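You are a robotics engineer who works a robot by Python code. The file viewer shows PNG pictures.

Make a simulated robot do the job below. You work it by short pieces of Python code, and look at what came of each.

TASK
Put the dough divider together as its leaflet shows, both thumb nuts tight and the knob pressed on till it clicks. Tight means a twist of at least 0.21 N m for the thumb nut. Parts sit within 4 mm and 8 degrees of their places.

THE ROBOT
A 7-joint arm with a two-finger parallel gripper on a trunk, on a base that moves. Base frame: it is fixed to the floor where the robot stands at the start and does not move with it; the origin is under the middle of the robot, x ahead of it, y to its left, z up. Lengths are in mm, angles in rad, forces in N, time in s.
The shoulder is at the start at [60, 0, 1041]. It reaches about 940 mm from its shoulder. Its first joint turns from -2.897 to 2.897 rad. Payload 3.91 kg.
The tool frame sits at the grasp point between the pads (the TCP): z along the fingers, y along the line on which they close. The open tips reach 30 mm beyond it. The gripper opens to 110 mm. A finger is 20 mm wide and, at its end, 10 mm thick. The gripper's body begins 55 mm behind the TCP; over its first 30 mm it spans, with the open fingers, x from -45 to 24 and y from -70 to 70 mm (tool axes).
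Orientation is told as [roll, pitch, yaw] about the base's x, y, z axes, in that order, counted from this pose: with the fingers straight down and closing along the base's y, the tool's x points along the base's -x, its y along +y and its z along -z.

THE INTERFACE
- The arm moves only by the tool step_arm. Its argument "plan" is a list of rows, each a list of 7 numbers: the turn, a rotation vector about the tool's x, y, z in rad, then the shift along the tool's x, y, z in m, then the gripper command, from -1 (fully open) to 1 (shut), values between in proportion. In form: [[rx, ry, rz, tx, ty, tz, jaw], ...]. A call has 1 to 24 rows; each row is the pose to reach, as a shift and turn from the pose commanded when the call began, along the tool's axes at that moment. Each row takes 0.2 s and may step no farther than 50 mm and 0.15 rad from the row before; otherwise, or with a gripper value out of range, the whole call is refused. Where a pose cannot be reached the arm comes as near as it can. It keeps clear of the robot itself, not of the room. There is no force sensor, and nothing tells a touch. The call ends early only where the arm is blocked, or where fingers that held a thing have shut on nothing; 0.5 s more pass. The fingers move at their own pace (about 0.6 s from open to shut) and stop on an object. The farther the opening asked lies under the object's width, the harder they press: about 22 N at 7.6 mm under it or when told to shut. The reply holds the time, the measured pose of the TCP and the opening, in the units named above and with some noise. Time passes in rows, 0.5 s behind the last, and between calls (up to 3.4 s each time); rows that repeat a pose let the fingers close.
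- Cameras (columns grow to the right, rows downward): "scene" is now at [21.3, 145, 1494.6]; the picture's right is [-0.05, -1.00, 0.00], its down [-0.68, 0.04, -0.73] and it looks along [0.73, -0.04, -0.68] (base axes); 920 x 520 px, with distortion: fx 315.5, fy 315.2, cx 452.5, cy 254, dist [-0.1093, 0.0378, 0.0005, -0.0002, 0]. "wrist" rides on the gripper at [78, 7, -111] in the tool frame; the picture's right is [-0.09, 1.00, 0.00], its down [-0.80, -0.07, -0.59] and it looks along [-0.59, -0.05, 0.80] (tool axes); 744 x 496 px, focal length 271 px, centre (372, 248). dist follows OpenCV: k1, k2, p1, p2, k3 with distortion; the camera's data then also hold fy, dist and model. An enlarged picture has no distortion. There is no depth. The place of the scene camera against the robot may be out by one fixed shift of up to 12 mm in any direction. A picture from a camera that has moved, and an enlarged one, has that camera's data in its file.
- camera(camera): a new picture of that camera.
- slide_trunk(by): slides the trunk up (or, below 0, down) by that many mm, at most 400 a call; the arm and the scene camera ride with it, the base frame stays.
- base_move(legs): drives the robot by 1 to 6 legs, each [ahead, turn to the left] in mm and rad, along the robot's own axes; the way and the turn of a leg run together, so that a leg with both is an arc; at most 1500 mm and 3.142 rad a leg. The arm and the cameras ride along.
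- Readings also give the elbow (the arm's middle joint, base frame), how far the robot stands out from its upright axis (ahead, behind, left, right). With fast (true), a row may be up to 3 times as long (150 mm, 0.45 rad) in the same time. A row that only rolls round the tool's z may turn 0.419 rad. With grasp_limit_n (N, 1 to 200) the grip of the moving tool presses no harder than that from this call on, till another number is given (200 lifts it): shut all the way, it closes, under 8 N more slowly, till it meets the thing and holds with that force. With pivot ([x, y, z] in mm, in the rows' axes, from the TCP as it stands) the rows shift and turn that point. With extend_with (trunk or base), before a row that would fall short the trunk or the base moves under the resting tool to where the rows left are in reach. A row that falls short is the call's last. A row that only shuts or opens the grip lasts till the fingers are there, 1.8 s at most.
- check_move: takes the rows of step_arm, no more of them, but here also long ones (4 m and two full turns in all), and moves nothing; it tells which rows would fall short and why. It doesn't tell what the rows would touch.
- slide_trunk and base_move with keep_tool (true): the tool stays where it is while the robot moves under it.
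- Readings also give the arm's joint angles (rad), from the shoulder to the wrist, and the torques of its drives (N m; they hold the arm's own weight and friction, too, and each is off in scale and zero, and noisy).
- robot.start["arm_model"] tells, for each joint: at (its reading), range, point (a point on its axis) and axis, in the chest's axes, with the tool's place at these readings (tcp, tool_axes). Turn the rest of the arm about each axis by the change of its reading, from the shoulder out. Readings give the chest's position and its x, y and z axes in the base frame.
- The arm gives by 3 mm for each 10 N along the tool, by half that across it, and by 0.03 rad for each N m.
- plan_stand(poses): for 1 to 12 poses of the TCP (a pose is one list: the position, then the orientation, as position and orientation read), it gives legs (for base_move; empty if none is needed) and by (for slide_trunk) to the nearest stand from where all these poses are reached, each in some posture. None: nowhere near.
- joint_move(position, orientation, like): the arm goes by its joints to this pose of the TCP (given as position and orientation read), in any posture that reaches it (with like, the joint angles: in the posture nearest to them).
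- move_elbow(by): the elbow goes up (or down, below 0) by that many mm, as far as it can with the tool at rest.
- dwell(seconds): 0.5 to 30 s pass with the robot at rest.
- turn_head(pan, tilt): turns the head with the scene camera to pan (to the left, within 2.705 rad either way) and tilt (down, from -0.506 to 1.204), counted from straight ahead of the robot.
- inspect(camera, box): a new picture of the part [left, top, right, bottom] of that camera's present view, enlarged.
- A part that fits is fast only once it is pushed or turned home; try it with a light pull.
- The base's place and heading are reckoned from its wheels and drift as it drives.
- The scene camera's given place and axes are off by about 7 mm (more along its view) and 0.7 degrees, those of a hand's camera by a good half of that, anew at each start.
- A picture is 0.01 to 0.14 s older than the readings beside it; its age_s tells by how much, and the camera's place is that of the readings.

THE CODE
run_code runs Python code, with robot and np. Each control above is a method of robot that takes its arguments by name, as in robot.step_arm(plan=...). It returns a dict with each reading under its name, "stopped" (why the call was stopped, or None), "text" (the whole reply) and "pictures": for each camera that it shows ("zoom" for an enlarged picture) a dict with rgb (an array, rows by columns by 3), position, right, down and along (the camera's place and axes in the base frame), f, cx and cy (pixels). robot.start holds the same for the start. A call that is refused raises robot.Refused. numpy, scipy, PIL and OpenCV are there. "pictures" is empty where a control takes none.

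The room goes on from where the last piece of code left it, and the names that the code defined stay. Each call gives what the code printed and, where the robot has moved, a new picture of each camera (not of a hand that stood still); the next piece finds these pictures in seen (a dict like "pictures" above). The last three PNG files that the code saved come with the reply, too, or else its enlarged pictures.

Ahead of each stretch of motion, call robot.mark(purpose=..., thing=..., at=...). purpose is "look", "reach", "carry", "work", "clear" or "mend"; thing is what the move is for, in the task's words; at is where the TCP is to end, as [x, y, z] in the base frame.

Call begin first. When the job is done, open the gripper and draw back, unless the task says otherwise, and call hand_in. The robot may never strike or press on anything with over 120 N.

Request:
begin()

```text
The code runs in /workdir/runs/start0.
time_s: 0.0
position: [400.0, 101.1, 1145.0]
orientation: [0.001, 0.0, 0.0]
width: 109.9
joint angles: [-0.162, -0.075, 0.12, 1.962, 0.009, 1.253, 0.279]
joint torques: [0.1, -7.55, -0.29, -10.71, 0.01, 0.07, -0.01]
elbow: [66.0, 5.4, 1423.6]
trunk travel left (down, up): [-486.0, 124.0]
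robot x, y, heading: [0.5, 0.4, 0.0]
stands out: [447.0, 250.0, 258.0, 258.0]
chest position: [-0.8, 0.3, 1041.8]
chest axes: [[1.0, 0.0, 0.0], [0.0, 1.0, -0.0001], [0.0, 0.0001, 1.0]]
head pan, tilt: [-0.052, 0.745]
at 0 s; pictures: scene, wrist
```

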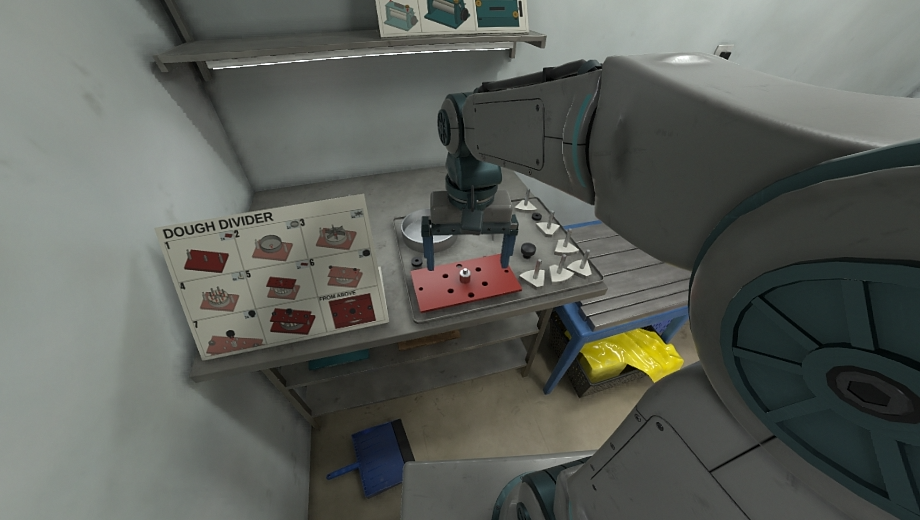

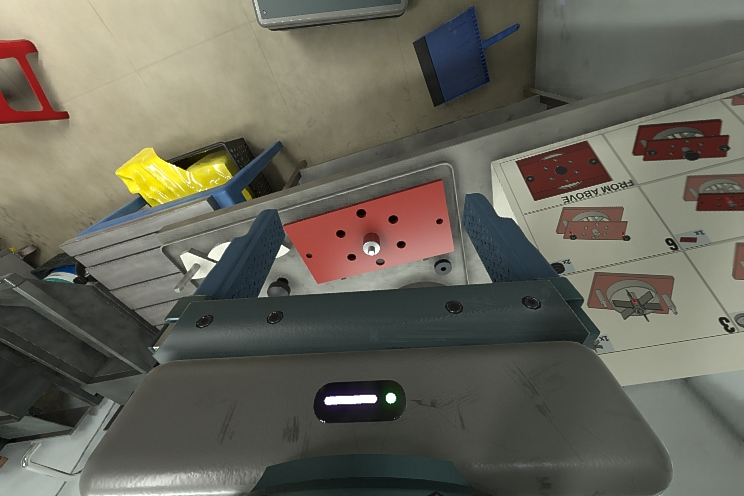

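```python
from PIL import Image
import cv2
print(robot.start.keys())
print(robot.start['arm_model'])
def sv(p,name): Image.fromarray(p['rgb']).save(name)
r=robot.inspect(camera='scene',box=[150,185,400,365]); print(r['text']); z=r['pictures']['zoom']; print({k:v for k,v in z.items() if k!='rgb'}, z['rgb'].shape); sv(z,'a.png')
r=robot.inspect(camera='scene',box=[385,185,615,335]); z=r['pictures']['zoom']; sv(z,'b.png')
```

```text
dict_keys(['stopped', 'text', 'time_s', 'position', 'orientation', 'width', 'joint angles', 'joint torques', 'elbow', 'trunk travel left (down, up)', 'robot x, y, heading', 'stands out', 'chest position', 'chest axes', 'head pan, tilt', 'pictures', 'arm_model'])
{'at': [-0.16249, -0.07453, 0.11973, 1.96245, 0.00942, 1.25297, 0.2789], 'range': [[-2.86234, 2.86234], [-1.46608, 2.05949], [-2.56563, 2.56563], [0.03491, 2.56563], [-2.86234, 2.86234], [-2.00713, 2.00713], [-3.00197, 3.00197]], 'point': [[60.0, -0.1, -159.9], [60.0, -0.1, 0.1], [51.6, -1.5, 113.7], [68.3, 5.8, 381.8], [181.8, 38.7, 382.7], [399.2, 100.9, 308.4], [399.2, 100.9, 238.4]], 'axis': [[0.0, 0.0001, -1.0], [-0.1618, 0.9868, 0.0001], [-0.0735, -0.0121, 0.9972], [-0.2781, 0.9605, -0.0088], [0.9133, 0.2616, -0.3123], [-0.2753, 0.9614, 0.0001], [0.0001, 0.0001, -1.0]], 'slides': [False, False, False, False, False, False, False], 'tcp': [399.2, 100.9, 103.4], 'tool_axes': [[-1.0, -0.0001, -0.0001], [-0.0001, 1.0, 0.0001], [0.0001, 0.0001, -1.0]]}
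2.65 times; it has an f, cx and cy of its own
{'position': array([  21.3,  145. , 1494.6]), 'right': array([-5.180e-02, -9.987e-01,  1.000e-04]), 'down': array([-0.6772,  0.0351, -0.735 ]), 'along': array([ 0.734 , -0.0382, -0.6781]), 'f': 837.4, 'cx': 964.2, 'cy': 198.6, 'age_s': 0.034} (518, 920, 3)
at 0 s; pictures: a.png, b.png
```

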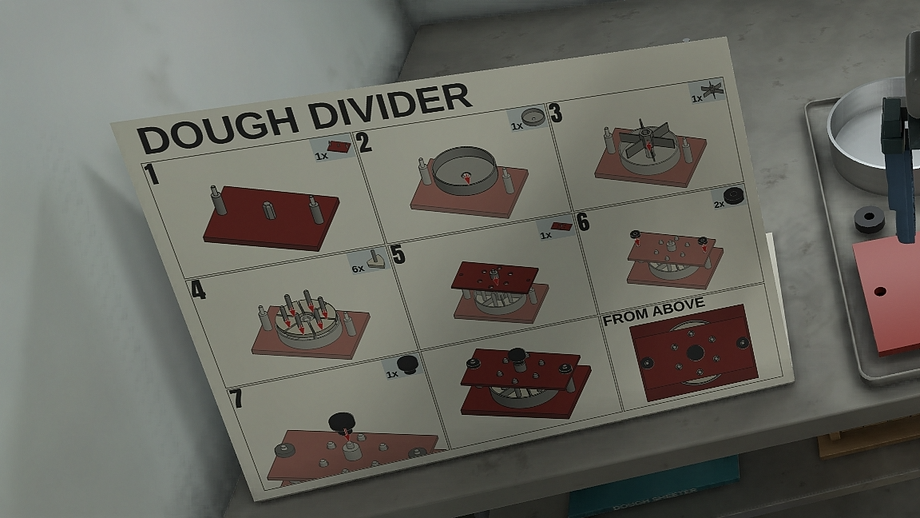

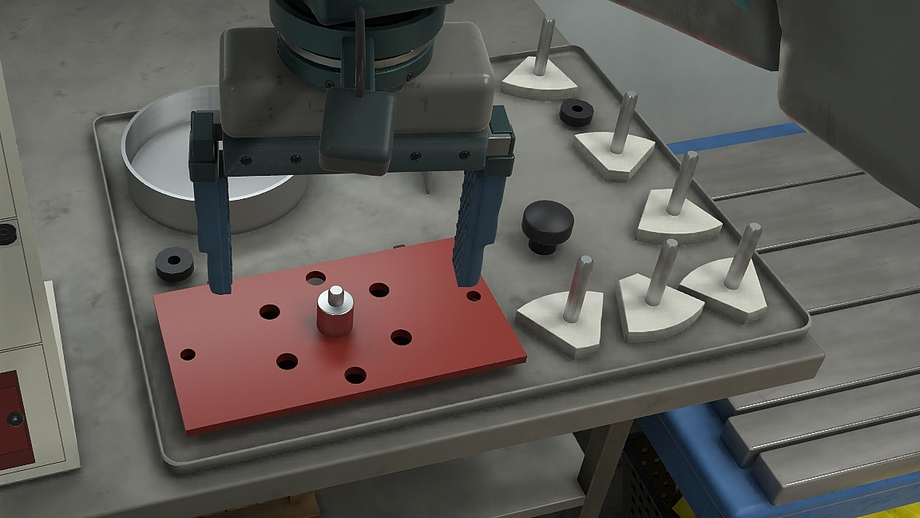

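```python
for n,b in zip('abc',[[160,215,305,297],[275,200,395,282],[175,265,335,360]]):
    r=robot.inspect(camera='scene',box=b); print(r['text']); sv(r['pictures']['zoom'],n+'.png')
```

```text
5.61 times; it has an f, cx and cy of its own
6.09 times; it has an f, cx and cy of its own
5.03 times; it has an f, cx and cy of its own
at 0 s; pictures: a.png, b.png, c.png
```

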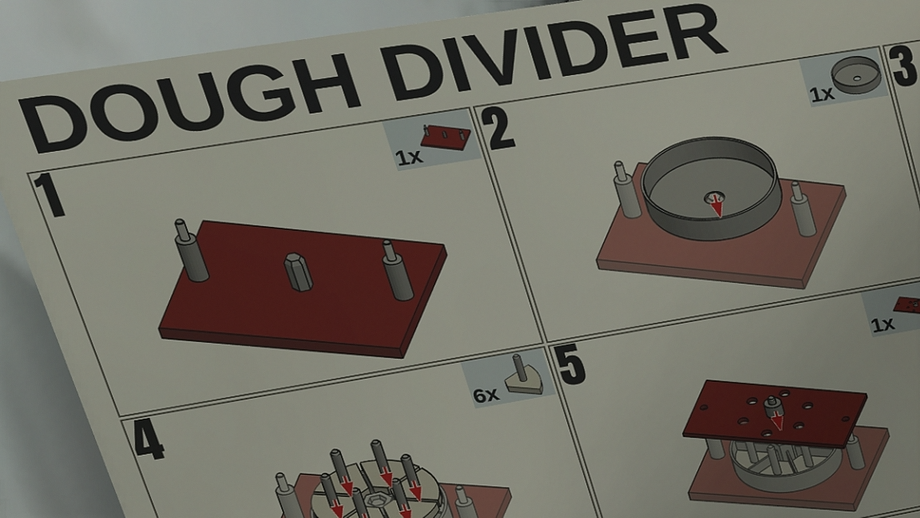

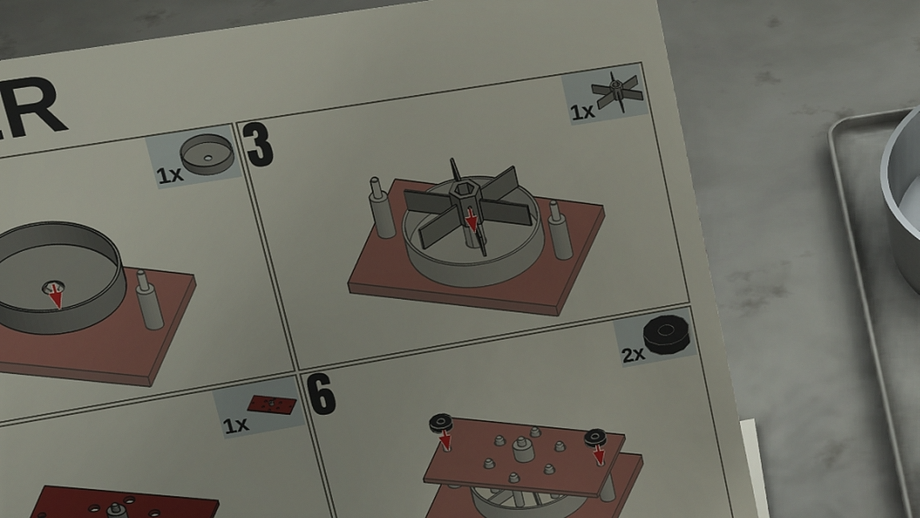

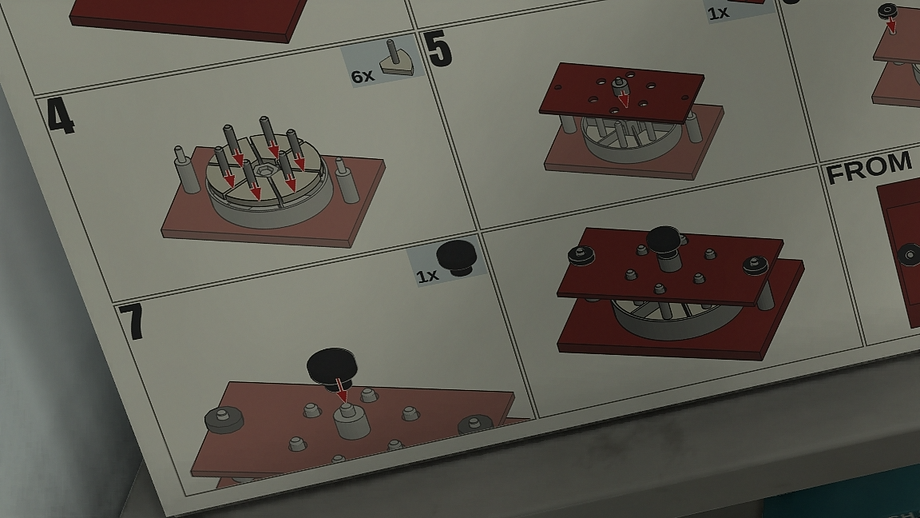

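```python
for n,b in zip('ab',[[275,262,395,342],[250,100,700,380]]):
    r=robot.inspect(camera='scene',box=b); print(r['text']); sv(r['pictures']['zoom'],n+'.png')
r=robot.inspect(camera='wrist',box=[150,120,490,330]); print(r['text']); sv(r['pictures']['zoom'],'c.png')
print(robot.start['pictures']['scene'].keys(), {k:v for k,v in robot.start['pictures']['wrist'].items() if k!='rgb'})
```

```text
6.19 times; it has an f, cx and cy of its own
1.72 times; it has an f, cx and cy of its own
2.19 times; it has an f, cx and cy of its own
dict_keys(['position', 'right', 'down', 'along', 'f', 'cx', 'cy', 'fy', 'dist', 'model', 'age_s', 'rgb']) {'position': array([ 320.5,  107.2, 1255.2]), 'right': array([ 0.0886,  0.996 , -0.    ]), 'down': array([ 0.7999, -0.0712,  0.5959]), 'along': array([ 0.5934, -0.0528, -0.8032]), 'f': 271.2, 'cx': 372.0, 'cy': 248.0, 'age_s': 0.047}
at 0 s; pictures: a.png, b.png, c.png
```

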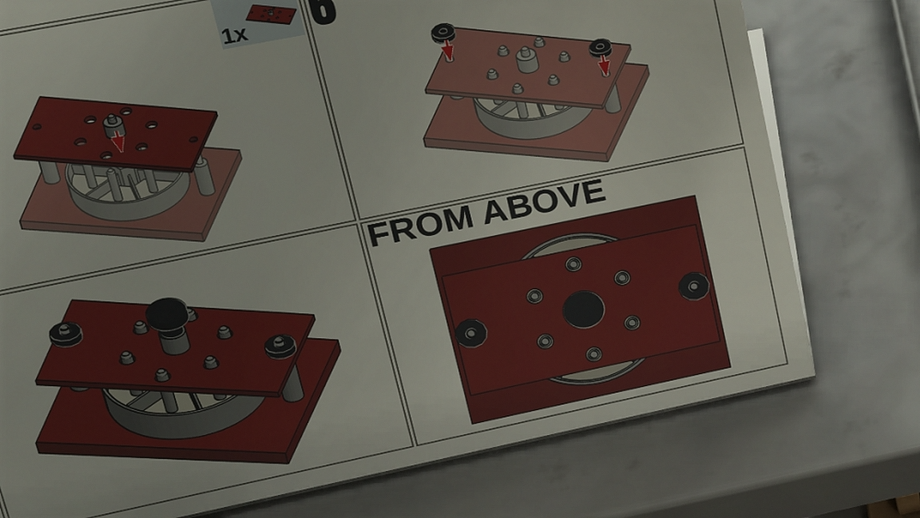

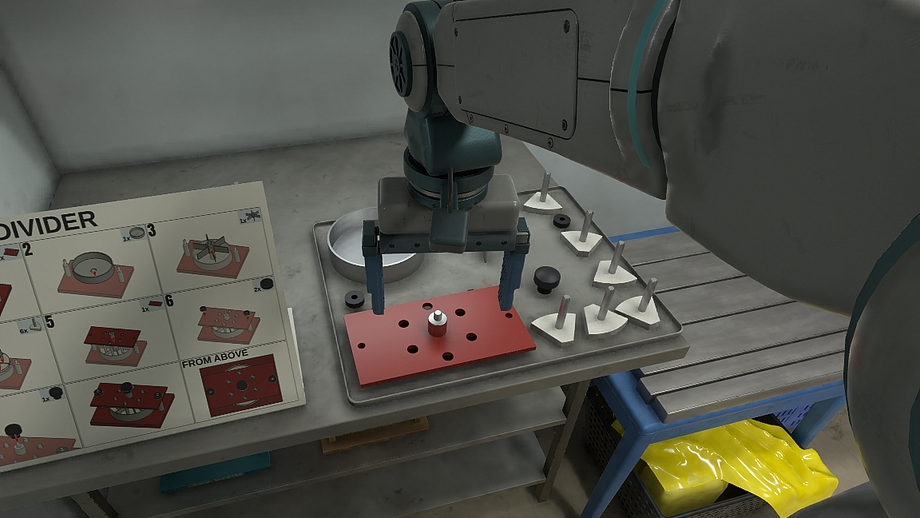

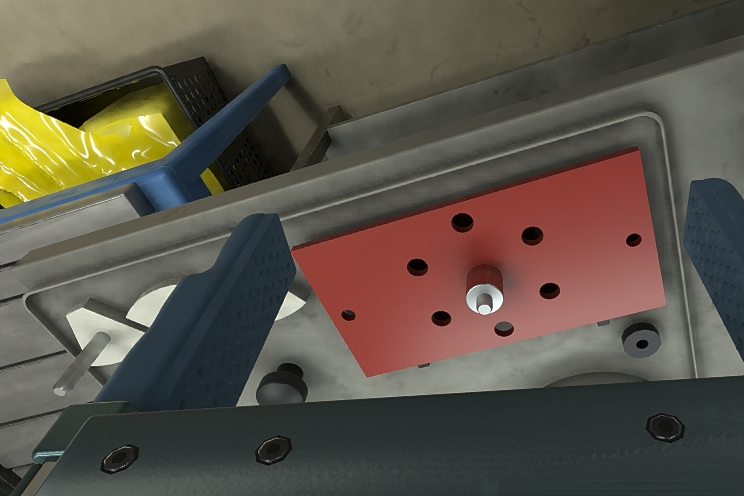

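```python
r=robot.inspect(camera='wrist',box=[0,150,300,450]); print(r['text']); sv(r['pictures']['zoom'],'a.png')
r=robot.inspect(camera='scene',box=[330,0,600,150]); print(r['text']); sv(r['pictures']['zoom'],'b.png')
r=robot.inspect(camera='scene',box=[250,290,600,440]); print(r['text']); sv(r['pictures']['zoom'],'c.png')
```

```text
1.65 times; it has an f, cx and cy of its own
3.06 times; it has an f, cx and cy of its own
2.47 times; it has an f, cx and cy of its own
at 0 s; pictures: a.png, b.png, c.png
```

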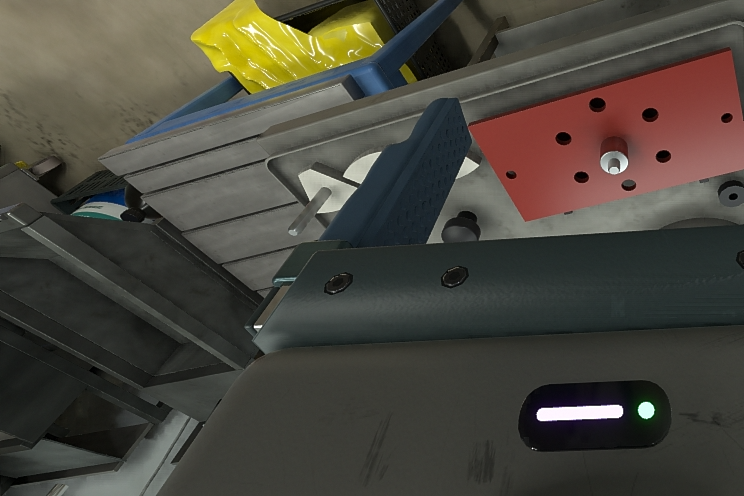

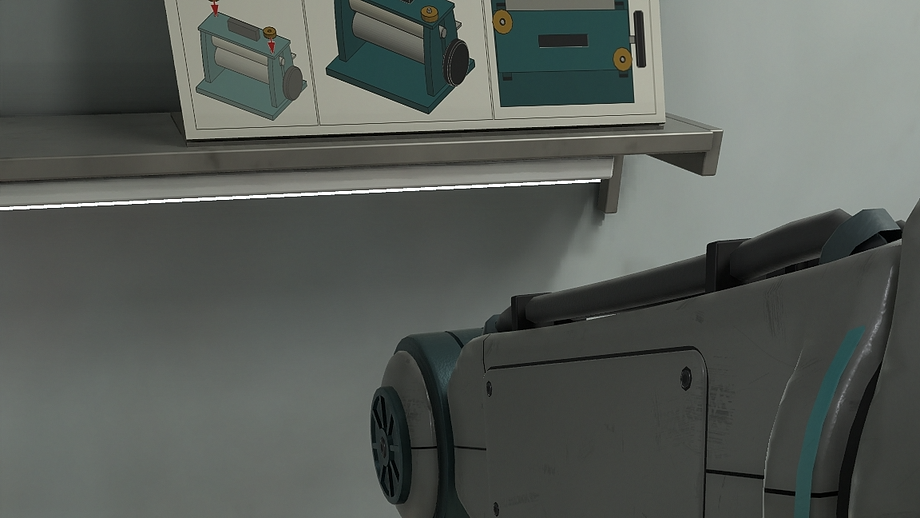

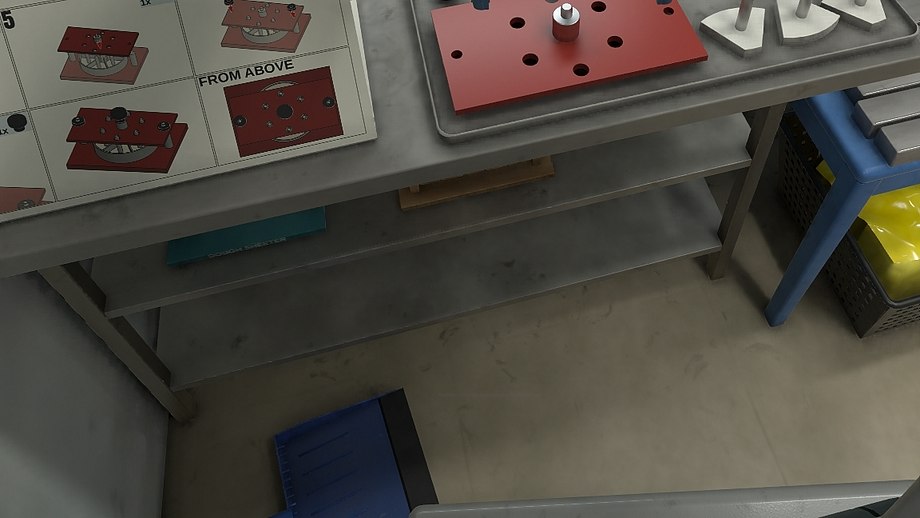

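```python
from scipy.spatial.transform import Rotation as Rot
def ray(p,u,v):
    fy=p.get('fy',p['f'])
    if p.get('dist') is not None and np.any(np.array(p['dist'])!=0):
        K=np.array([[p['f'],0,p['cx']],[0,fy,p['cy']],[0,0,1.]])
        x,y=cv2.undistortPointsIter(np.array([[[u,v]]],float),K,np.array(p['dist'],float),None,None,(3,100,1e-9))[0,0]
    else:
        x=(u-p['cx'])/p['f'];y=(v-p['cy'])/fy
    d=np.array(p['along'])+x*np.array(p['right'])+y*np.array(p['down'])
    return np.array(p['position'],float),d/np.linalg.norm(d)
def onz(p,u,v,z):
    o,d=ray(p,u,v);return o+d*(z-o[2])/d[2]
def tri(obs):
    A=np.zeros((3,3));b=np.zeros(3);R=[]
    for p,u,v in obs:
        o,d=ray(p,u,v);M=np.eye(3)-np.outer(d,d);A+=M;b+=M@o;R.append((o,M))
    X=np.linalg.solve(A,b);return X,[float(np.linalg.norm(M@(X-o))) for o,M in R]
def proj(p,X):
    X=np.atleast_2d(X)-np.array(p['position'])
    z=X@np.array(p['along']);x=X@np.array(p['right'])/z;y=X@np.array(p['down'])/z
    if p.get('dist') is not None:
        k1,k2,p1,p2,k3=p['dist'];r2=x*x+y*y;s=1+k1*r2+k2*r2**2+k3*r2**3
        x,y=x*s+2*p1*x*y+p2*(r2+2*x*x),y*s+p1*(r2+2*y*y)+2*p2*x*y
    return np.stack([p['cx']+p['f']*x,p['cy']+p.get('fy',p['f'])*y],1)
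np.set_printoptions(precision=3,suppress=True,linewidth=160)
S0=robot.inspect(camera='scene',box=[385,185,615,335])['pictures']['zoom']
W0=robot.inspect(camera='wrist',box=[150,120,490,330])['pictures']['zoom']
for a,b in [((188,354),(633,240)),((474,296),(348,315)),((355,375),(462,222)),((316,277),(504,329)),((186,431),(639,151)),((153,296),(665,305)),((335,290),(484,309))]:
    print(tri([(S0,*a),(W0,*b)]))
S=robot.start['pictures']['scene']
for uv in [(192,378),(607,288),(252,190),(515,170),(204,360),(388,322)]:
    print(uv,onz(S,*uv,890))
```

```text
(array([553.192, 195.874, 884.493]), [2.412498494025685, 2.4124984940258116])
(array([599.583, -28.329, 888.515]), [2.1724903775867443, 2.172490377586788])
(array([521.256,  72.989, 892.553]), [0.24284857329160683, 0.24284857329157328])
(array([597.408,  96.666, 920.088]), [0.7655300441114529, 0.7655300441114365])
(array([487.648, 197.001, 876.604]), [1.5538238964028832, 1.5538238964028805])
(array([620.766, 226.217, 878.861]), [2.9155310318105596, 2.9155310318106897])
(array([558.794,  85.623, 944.598]), [0.8197442757471964, 0.8197442757472112])
(192, 378) [323.425 672.573 890.   ]
(607, 288) [ 525.279 -282.311  890.   ]
(252, 190) [1078.496  861.334  890.   ]
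(515, 170) [1163.552 -167.526  890.   ]
(204, 360) [364.352 668.014 890.   ]
(388, 322) [452.145 271.597 890.   ]
at 0 s; pictures: 013_zoom.png, 014_zoom.png
```

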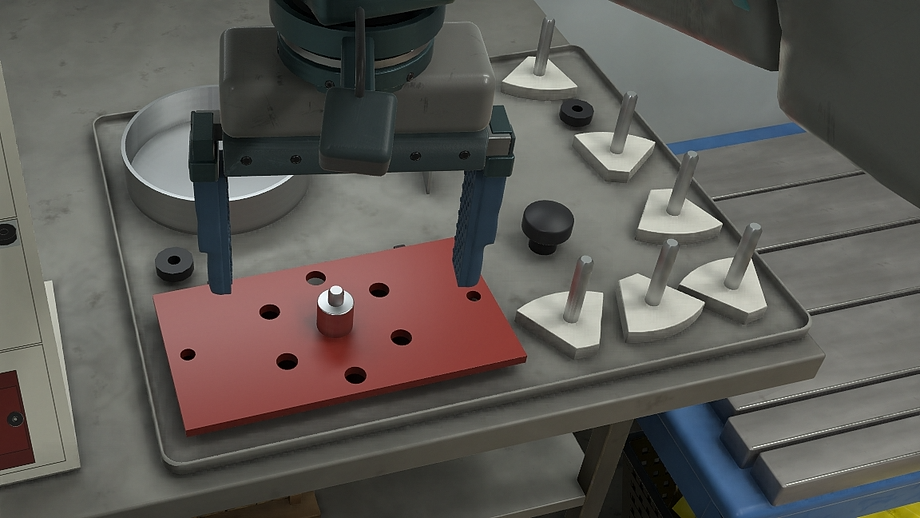

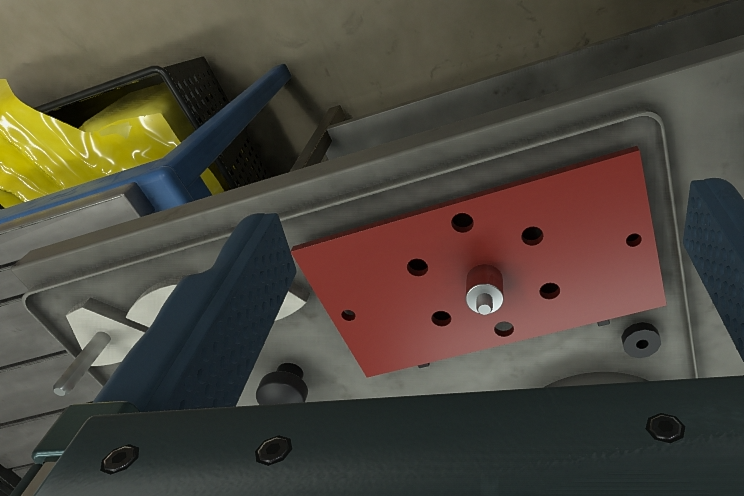

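```python
robot.mark(purpose='look',thing='base plate of the dough divider',at=[400,101,1145])
r=robot.turn_head(pan=-1.2,tilt=0.6);print(r['text'])
```

```text
time_s: 1.8
position: [400.0, 101.1, 1145.0]
orientation: [0.001, 0.0, 0.0]
width: 109.9
joint angles: [-0.162, -0.075, 0.12, 1.962, 0.009, 1.253, 0.279]
joint torques: [0.11, -7.65, -0.33, -10.75, 0.01, 0.07, -0.01]
elbow: [66.0, 5.4, 1423.6]
trunk travel left (down, up): [-486.0, 124.0]
robot x, y, heading: [0.5, 0.4, 0.0]
stands out: [447.0, 250.0, 258.0, 258.0]
chest position: [-0.8, 0.3, 1041.8]
chest axes: [[1.0, 0.0, 0.0], [0.0, 1.0, -0.0001], [0.0, 0.0001, 1.0]]
head pan, tilt: [-1.201, 0.6]
at 2 s; pictures: scene, wrist
```

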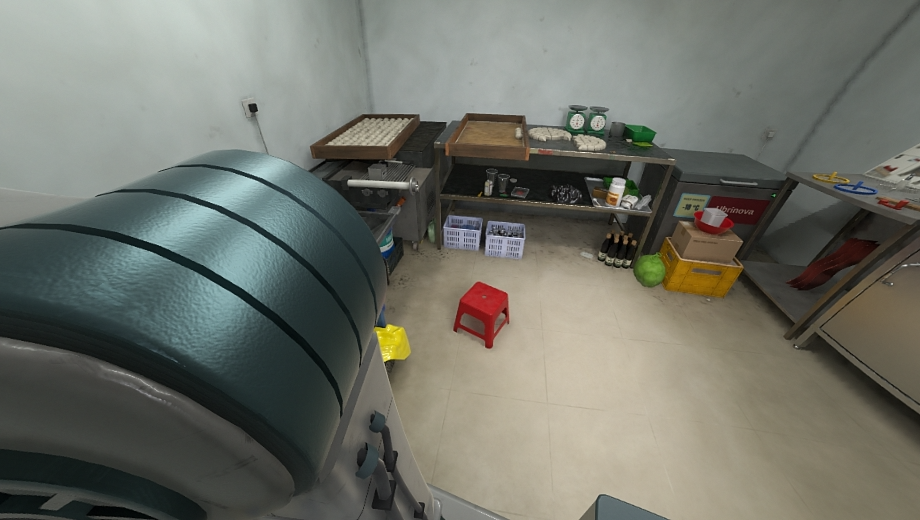

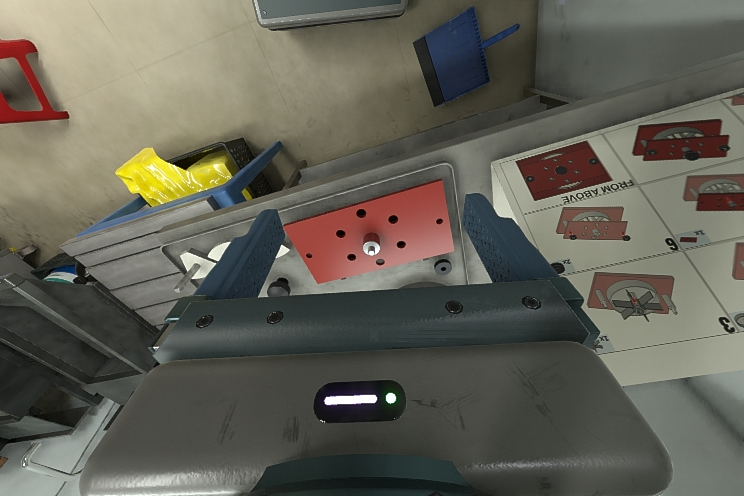

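```python
r=robot.turn_head(pan=-2.5,tilt=0.5);print(r['text'])
```

```text
time_s: 3.6
position: [400.0, 101.1, 1145.0]
orientation: [0.001, 0.0, 0.0]
width: 109.9
joint angles: [-0.162, -0.075, 0.12, 1.962, 0.009, 1.253, 0.279]
joint torques: [0.07, -7.65, -0.25, -10.74, 0.01, 0.09, -0.01]
elbow: [66.0, 5.4, 1423.6]
trunk travel left (down, up): [-486.0, 124.0]
robot x, y, heading: [0.5, 0.4, 0.0]
stands out: [447.0, 250.0, 258.0, 258.0]
chest position: [-0.8, 0.3, 1041.8]
chest axes: [[1.0, 0.0, 0.0], [0.0, 1.0, -0.0001], [0.0, 0.0001, 1.0]]
head pan, tilt: [-2.498, 0.499]
at 4 s; pictures: scene, wrist
```

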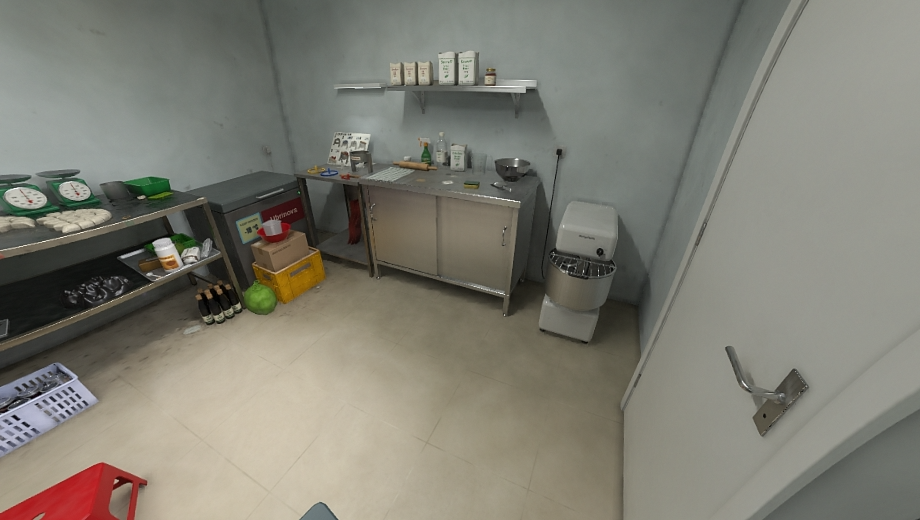

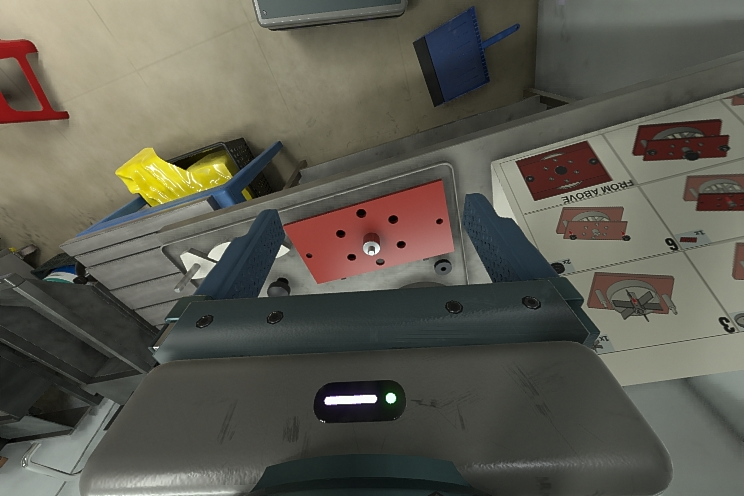

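```python
r=robot.inspect(camera='scene',box=[285,115,435,200]); sv(r['pictures']['zoom'],'a.png')
r=robot.inspect(camera='scene',box=[380,120,560,220]); sv(r['pictures']['zoom'],'b.png')
```

```text
at 4 s; pictures: a.png, b.png
```

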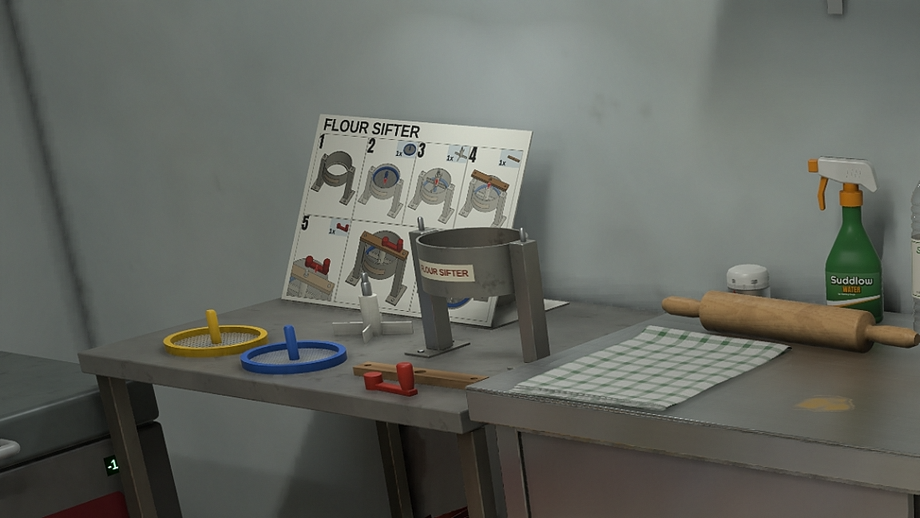

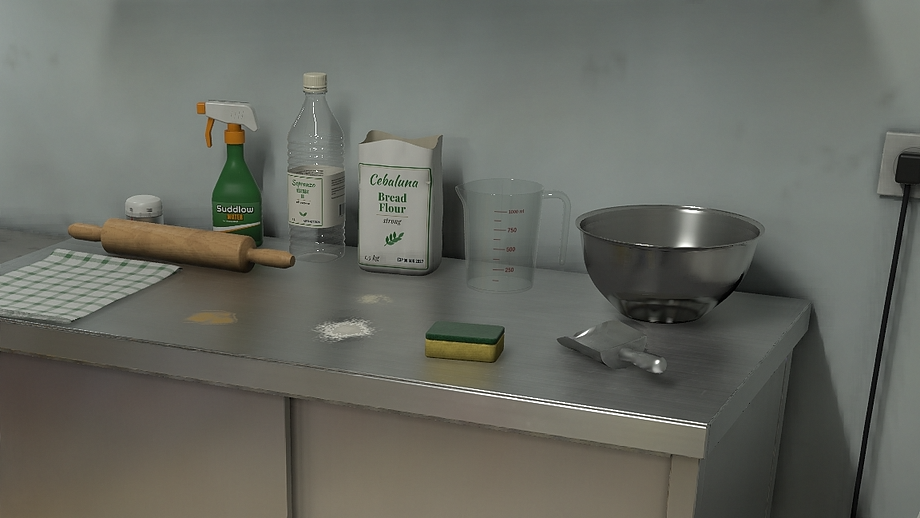

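```python
r=robot.turn_head(pan=0.1,tilt=0.75);print(r['text'])
S1=robot.camera(camera='scene')['pictures']['scene']; print({k:v for k,v in S1.items() if k!='rgb'})
W=robot.start['pictures']['wrist']
print(tri([(S,388,322),(W,493,161)]))
o,d1=ray(S,365,194);_,d2=ray(S,155,227);n=np.cross(d1,d2)
for uv in [(625,387),(743,371)]:
    ow,dw=ray(W,*uv);print(ow+dw*((o-ow)@n)/(dw@n))
print(tri([(S,607,288),(W,158,238)]))
```

```text
time_s: 6.4
position: [400.0, 101.1, 1145.0]
orientation: [0.001, 0.0, 0.0]
width: 109.9
joint angles: [-0.162, -0.075, 0.12, 1.962, 0.009, 1.253, 0.279]
joint torques: [0.1, -7.69, -0.23, -10.73, 0.01, 0.11, -0.01]
elbow: [66.0, 5.4, 1423.6]
trunk travel left (down, up): [-486.0, 124.0]
robot x, y, heading: [0.5, 0.4, 0.0]
stands out: [447.0, 250.0, 258.0, 258.0]
chest position: [-0.8, 0.3, 1041.8]
chest axes: [[1.0, 0.0, 0.0], [0.0, 1.0, -0.0001], [0.0, 0.0001, 1.0]]
head pan, tilt: [0.099, 0.75]
{'position': array([  20.6,  159.8, 1494.1]), 'right': array([ 0.099, -0.995,  0.   ]), 'down': array([-0.679, -0.068, -0.731]), 'along': array([ 0.728,  0.072, -0.682]), 'f': 315.5, 'cx': 452.5, 'cy': 254.0, 'fy': 315.2, 'dist': array([-0.109,  0.038,  0.001, -0.   ,  0.   ]), 'model': 'radial', 'age_s': 0.028}
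(array([473.055, 275.908, 857.244]), [3.016595353104427, 3.016595353104268])
[ 653.815  364.964 1102.426]
[ 633.002  477.724 1100.62 ]
(array([ 576.269, -325.557,  828.431]), [0.28883844323169294, 0.2888384432317549])
at 6 s; pictures: scene, wrist
```

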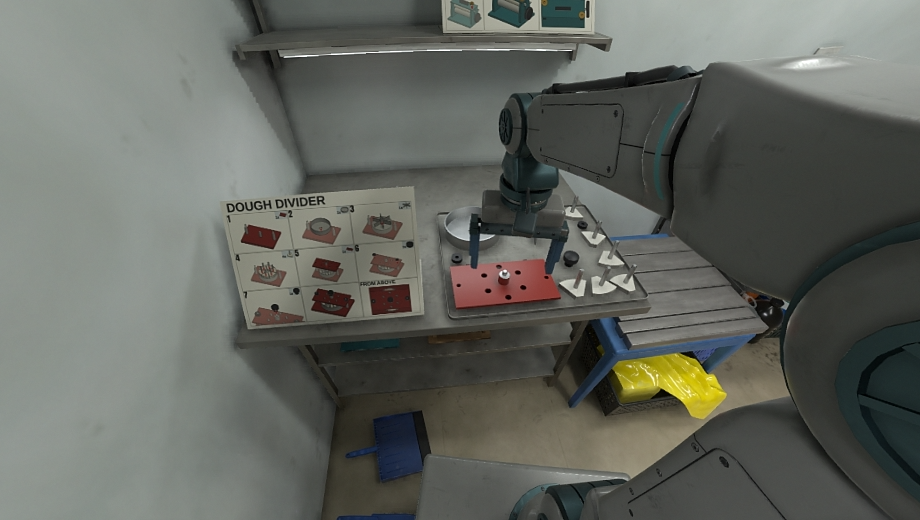

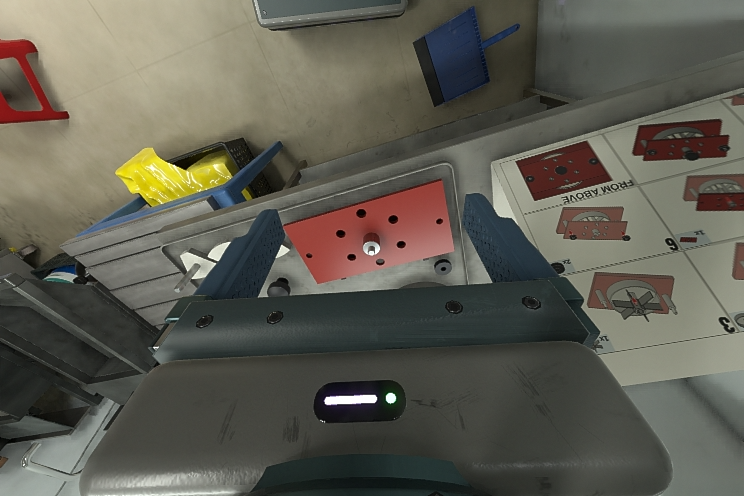

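```python
r=robot.inspect(camera='scene',box=[430,150,640,270]); sv(r['pictures']['zoom'],'a.png')
r=robot.inspect(camera='scene',box=[210,150,450,285]); sv(r['pictures']['zoom'],'b.png')
r=robot.inspect(camera='scene',box=[580,200,830,380]); sv(r['pictures']['zoom'],'c.png')
```

```text
at 6 s; pictures: a.png, b.png, c.png
```

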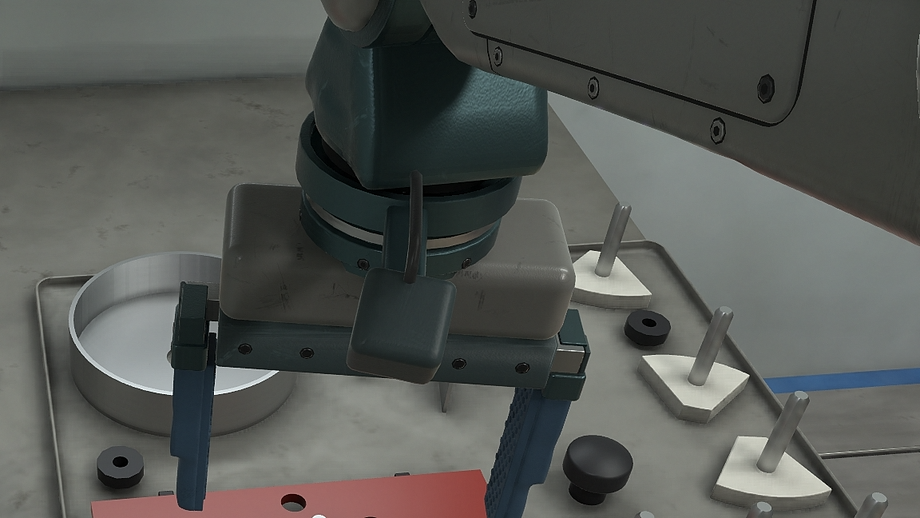

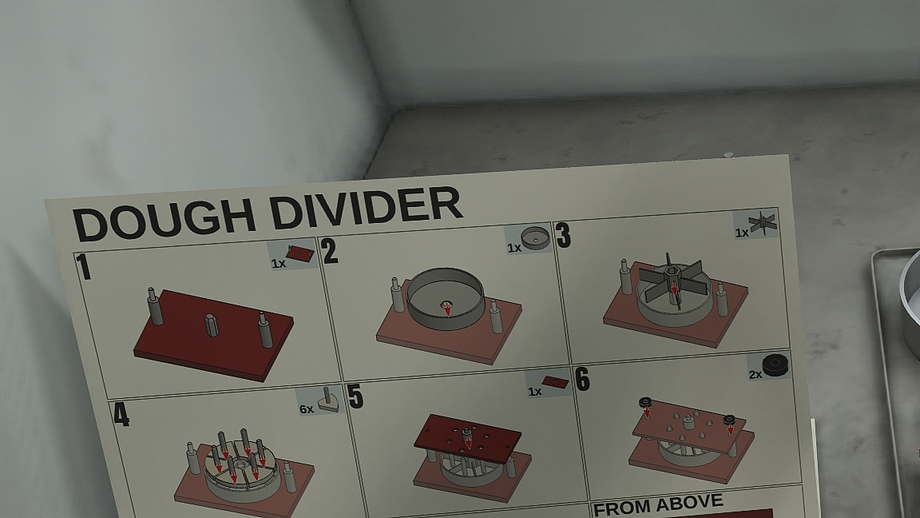

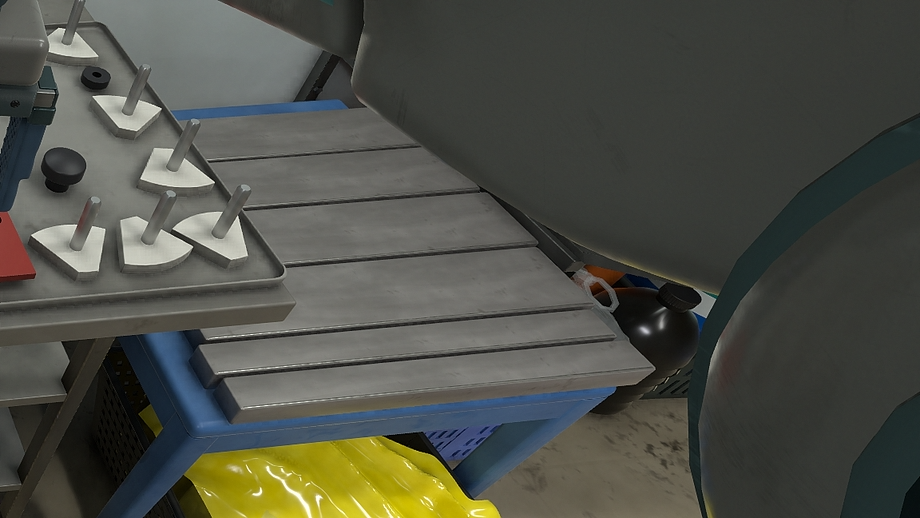

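```python
Z=robot.inspect(camera='scene',box=[210,150,450,285])['pictures']['zoom']
for z in (920,940,960,1000,1100): print(onz(Z,728,155,z))
print('leaflet top',onz(Z,788,154,1101),onz(Z,44,199,1101))
for uv in [(192,378),(607,288),(252,190),(515,170),(204,360),(388,322)]:
    print(uv,onz(S,*uv,850))
print('pan',onz(S0,215,145,885))
r=robot.inspect(camera='scene',box=[370,170,440,210]); sv(r['pictures']['zoom'],'a.png')
print(robot.plan_stand(poses=[[900,450,950,0,0,0],[880,570,950,0,0,0]])['text'])
print(robot.plan_stand(poses=[[900,450,950,0,0,0],[880,570,950,0,0,0],[850,-200,900,0,0,0],[600,-270,900,0,0,0]])['text'])
```

```text
[958.26  448.196 920.   ]
[925.594 438.149 940.   ]
[892.929 428.102 960.   ]
[ 827.598  408.009 1000.   ]
[ 664.271  357.774 1100.   ]
leaflet top [ 667.83   317.998 1101.   ] [ 568.239  772.514 1101.   ]
(192, 378) [343.414 707.477 850.   ]
(607, 288) [ 558.622 -310.582  850.   ]
(252, 190) [1148.44   908.726  850.   ]
(515, 170) [1239.122 -188.203  850.   ]
(204, 360) [387.048 702.616 850.   ]
(388, 322) [480.65  279.973 850.   ]
pan [814.568 177.91  885.   ]
legs: None
by: None
legs: None
by: None
at 6 s; pictures: scene, wrist, a.png
```

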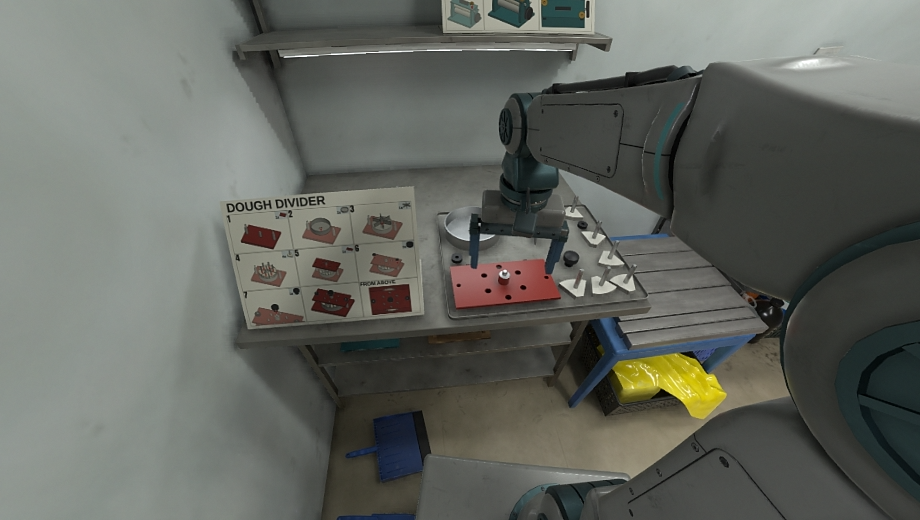

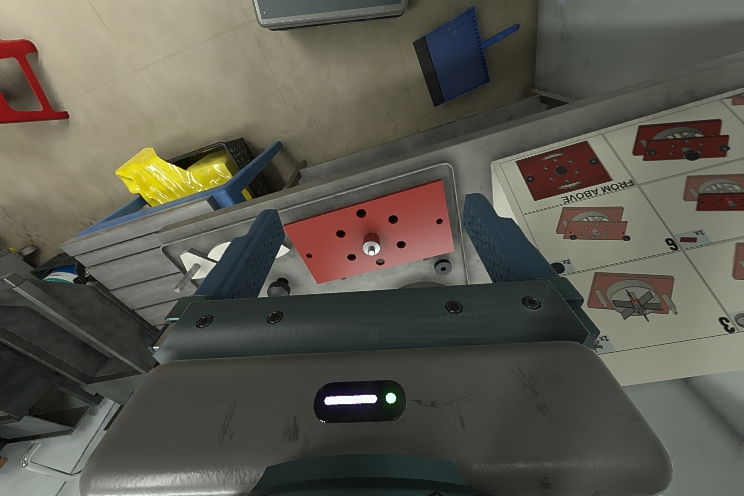

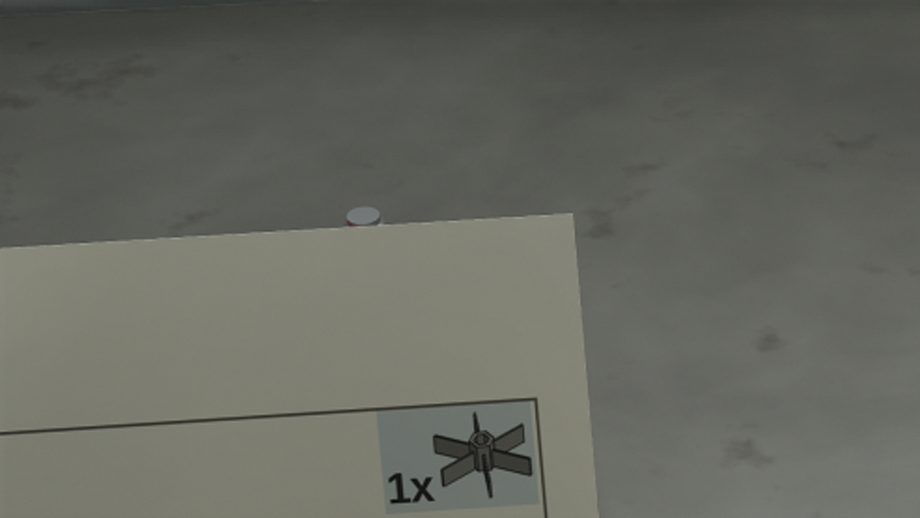

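```python
th=0.208; N=np.array([np.cos(th),np.sin(th),0]);T=np.array([-np.sin(th),np.cos(th),0])
def nt(p): return np.array([p@N,p@T,p[2]])
print('dustpan');
for uv in [(352,437),(400,420),(413,460),(367,497),(328,475)]: p=onz(S,*uv,5);print(p,nt(p))
for uv in [(413,42),(435,106),(490,80),(472,7),(519,27)]: p=onz(W,*uv,5);print(p,nt(p))
print('legs')
for uv in [(316,428),(526,376),(548,393),(580,397)]: p=onz(S,*uv,0);print(p,nt(p))
print('base front')
for z in (0,100,200,300):
  print(onz(W,270,29,z),onz(W,402,14,z))
r=robot.inspect(camera='scene',box=[290,320,640,520]); Z=r['pictures']['zoom']; sv(Z,'a.png')
r=robot.inspect(camera='wrist',box=[230,0,600,200]); ZW=r['pictures']['zoom'];sv(ZW,'b.png')
for P in ([815,178,900],[950,-200,900],[900,430,960],[800,480,930],[750,400,930],[600,0,900]):
    print(P,robot.plan_stand(poses=[P+[0,0,0]])['text'])
```

```text
dustpan
[472.78  563.021   5.   ] [578.855 453.255   5.   ]
[539.75  355.543   5.   ] [601.537 236.419   5.   ]
[372.669 291.885   5.   ] [424.911 208.636   5.   ]
[246.68  468.759   5.   ] [338.163 407.715   5.   ]
[327.076 639.12    5.   ] [452.007 557.802   5.   ]
[319.704 258.376   5.   ] [366.169 186.787   5.   ]
[539.277 349.179   5.   ] [599.76 230.29   5.  ]
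[465.998 560.072   5.   ] [571.611 451.77    5.   ]
[240.993 461.534   5.   ] [331.107 401.82    5.   ]
[310.4   635.964   5.   ] [435.038 558.157   5.   ]
legs
[515.909 734.766   0.   ] [656.521 612.392   0.   ]
[ 721.696 -259.38     0.   ] [ 652.578 -402.822    0.   ]
[ 627.293 -347.989    0.   ] [ 541.911 -470.026    0.   ]
[ 595.184 -498.435    0.   ] [ 479.427 -610.6      0.   ]
base front
[ 236.592 -254.296   -0.   ] [237.626 220.404   0.   ]
[ 243.277 -225.496  100.   ] [244.228 211.386 100.   ]
[ 249.962 -196.696  200.   ] [250.831 202.367 200.   ]
[ 256.647 -167.896  300.   ] [257.433 193.348 300.   ]
[815, 178, 900] legs: [[225.0, 0.0]]
by: 0.0
[950, -200, 900] legs: [[0.0, -0.464], [335.4, 0.0], [0.0, 0.464]]
by: 100.0
[900, 430, 960] legs: [[375.0, 0.0], [0.0, 0.262]]
by: -100.0
[800, 480, 930] legs: [[0.0, 0.244], [309.2, 0.0], [0.0, 0.017]]
by: -100.0
[750, 400, 930] legs: [[300.0, 0.0]]
by: -100.0
[600, 0, 900] legs: []
by: 0.0
at 6 s; pictures: scene, wrist, a.png, b.png
```

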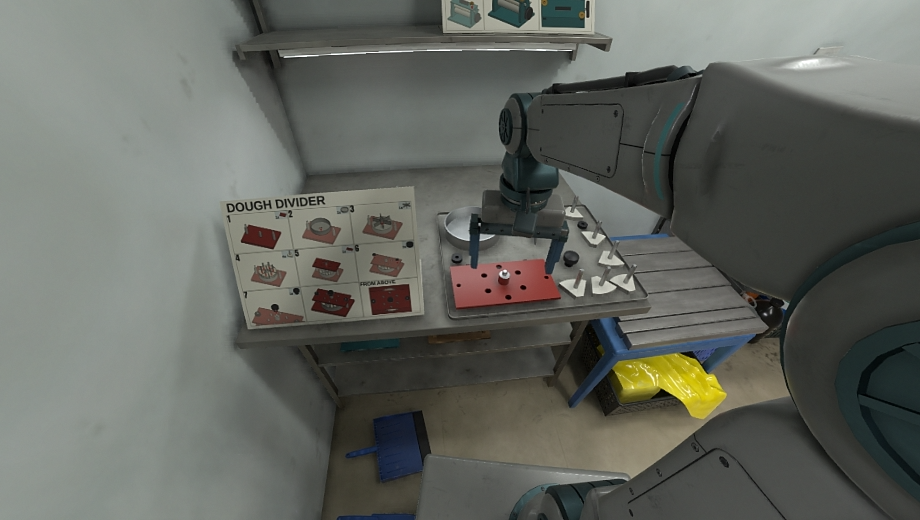

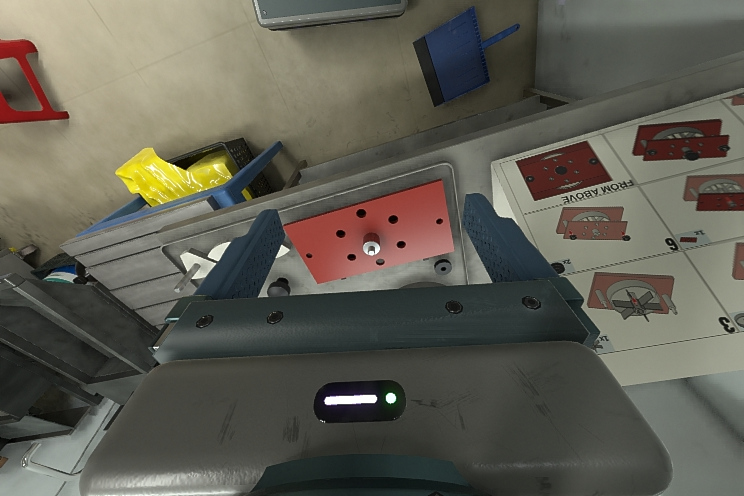

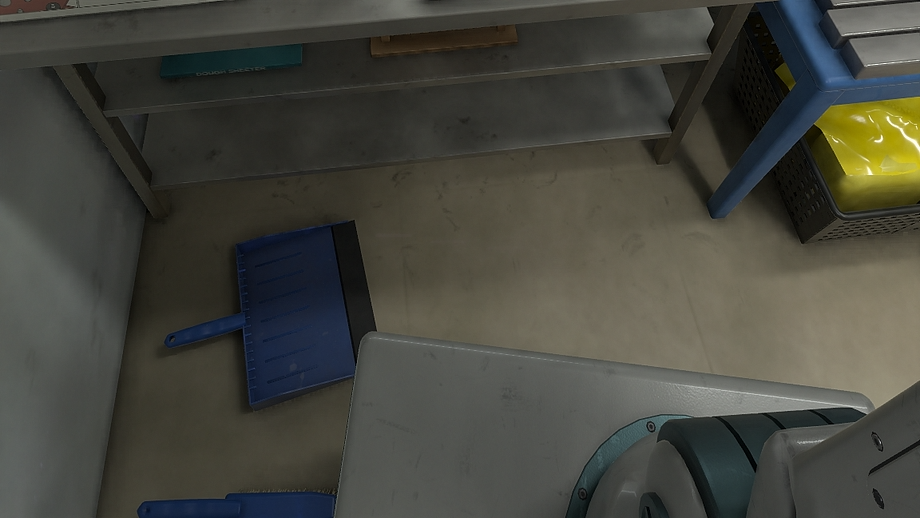

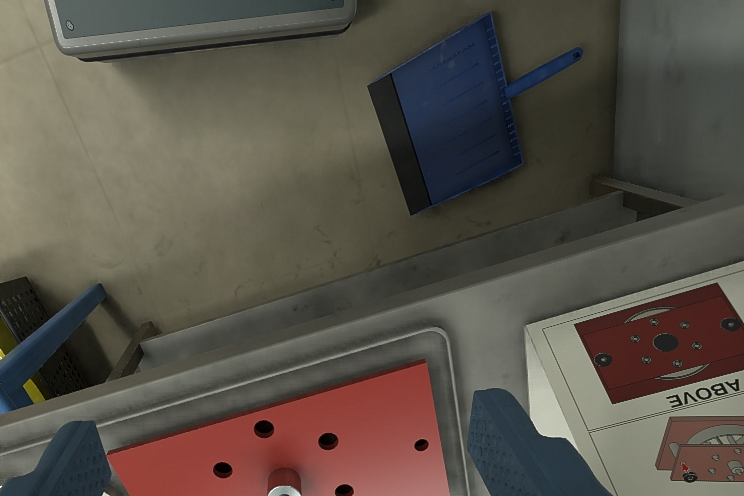

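```python
for z in (800,850,880,900): print(onz(Z,362,331,z),onz(Z,875,395,z))
AM=robot.start['arm_model']
q0=np.array(AM['at']);QR=np.array(AM['range']);PT=np.array(AM['point']);AX=np.array(AM['axis']);AX/=np.linalg.norm(AX,axis=1)[:,None]
def fk(q,all=False):
    R=np.eye(3);t=np.zeros(3);pts=[]
    for i in range(7):
        Ri=Rot.from_rotvec(AX[i]*(q[i]-q0[i])).as_matrix()
        pts.append(R@PT[i]+t)
        t=R@(PT[i]-Ri@PT[i])+t;R=R@Ri
    p=R@np.array(AM['tcp'])+t;Rt=R@np.array(AM['tool_axes']).T
    return (p,Rt,np.array(pts)) if all else (p,Rt)
print(fk(np.zeros(7),True))
for q4 in (0.035,0.1,0.2,0.3,0.5,0.7,1.0):
    p,R,pts=fk([0,0,0,q4,0,0,0],True);print(q4,np.linalg.norm(pts[5]-pts[1]))
```

```text
[181.67 229.14 800.  ] [ 179.056 -169.625  800.   ]
[170.068 224.145 850.   ] [ 167.641 -145.895  850.   ]
[163.106 221.148 880.   ] [ 160.793 -131.657  880.   ]
[158.465 219.15  900.   ] [ 156.227 -122.165  900.   ]
(array([ 60.061,  -0.252, 935.055]), array([[ 1.,  0.,  0.],
       [-0.,  1., -0.],
       [-0.,  0.,  1.]]), array([[  60.   ,   -0.1  , -159.9  ],
       [  60.003,   -0.1  ,    0.1  ],
       [  59.971,   -0.123,  114.019],
       [  97.821,   -0.142,  380.059],
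       [  60.058,   -0.121,  492.038],
       [  60.022,   -0.205,  730.055],
       [  60.036,   -0.22 ,  800.055]]))
0.035 731.1669039449082
0.1 732.8237740473747
0.2 733.8636344845676
0.3 733.072245385265
0.5 726.0082653780751
0.7 711.7027759789902
1.0 677.0006626240432
at 6 s; pictures: none, as the robot has not moved
```

```python
robot.mark(purpose='look',thing='base plate of the dough divider',at=[400,101,1145])
r=robot.slide_trunk(by=120,keep_tool=True);print(r['text'])
S2=robot.inspect(camera='scene',box=[220,190,480,340])['pictures']['zoom'];sv(S2,'a.png')
S3=robot.inspect(camera='scene',box=[420,210,660,350])['pictures']['zoom'];sv(S3,'b.png')
```

```text
time_s: 8.8
position: [398.1, 101.4, 1142.8]
orientation: [0.001, 0.0, 0.0]
width: 109.9
joint angles: [-0.145, 0.049, 0.15, 2.192, -0.009, 0.902, 0.3]
joint torques: [0.06, -9.28, -0.35, -9.66, 0.03, 0.2, -0.03]
elbow: [115.6, 16.9, 1534.9]
trunk travel left (down, up): [-606.0, 4.0]
robot x, y, heading: [0.5, 0.4, 0.0]
stands out: [454.0, 250.0, 258.0, 258.0]
chest position: [0.6, 1.3, 1158.1]
chest axes: [[1.0, 0.0, 0.0], [0.0, 1.0, -0.0001], [0.0, 0.0001, 1.0]]
head pan, tilt: [0.099, 0.75]
at 9 s; pictures: scene, wrist, a.png, b.png
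```

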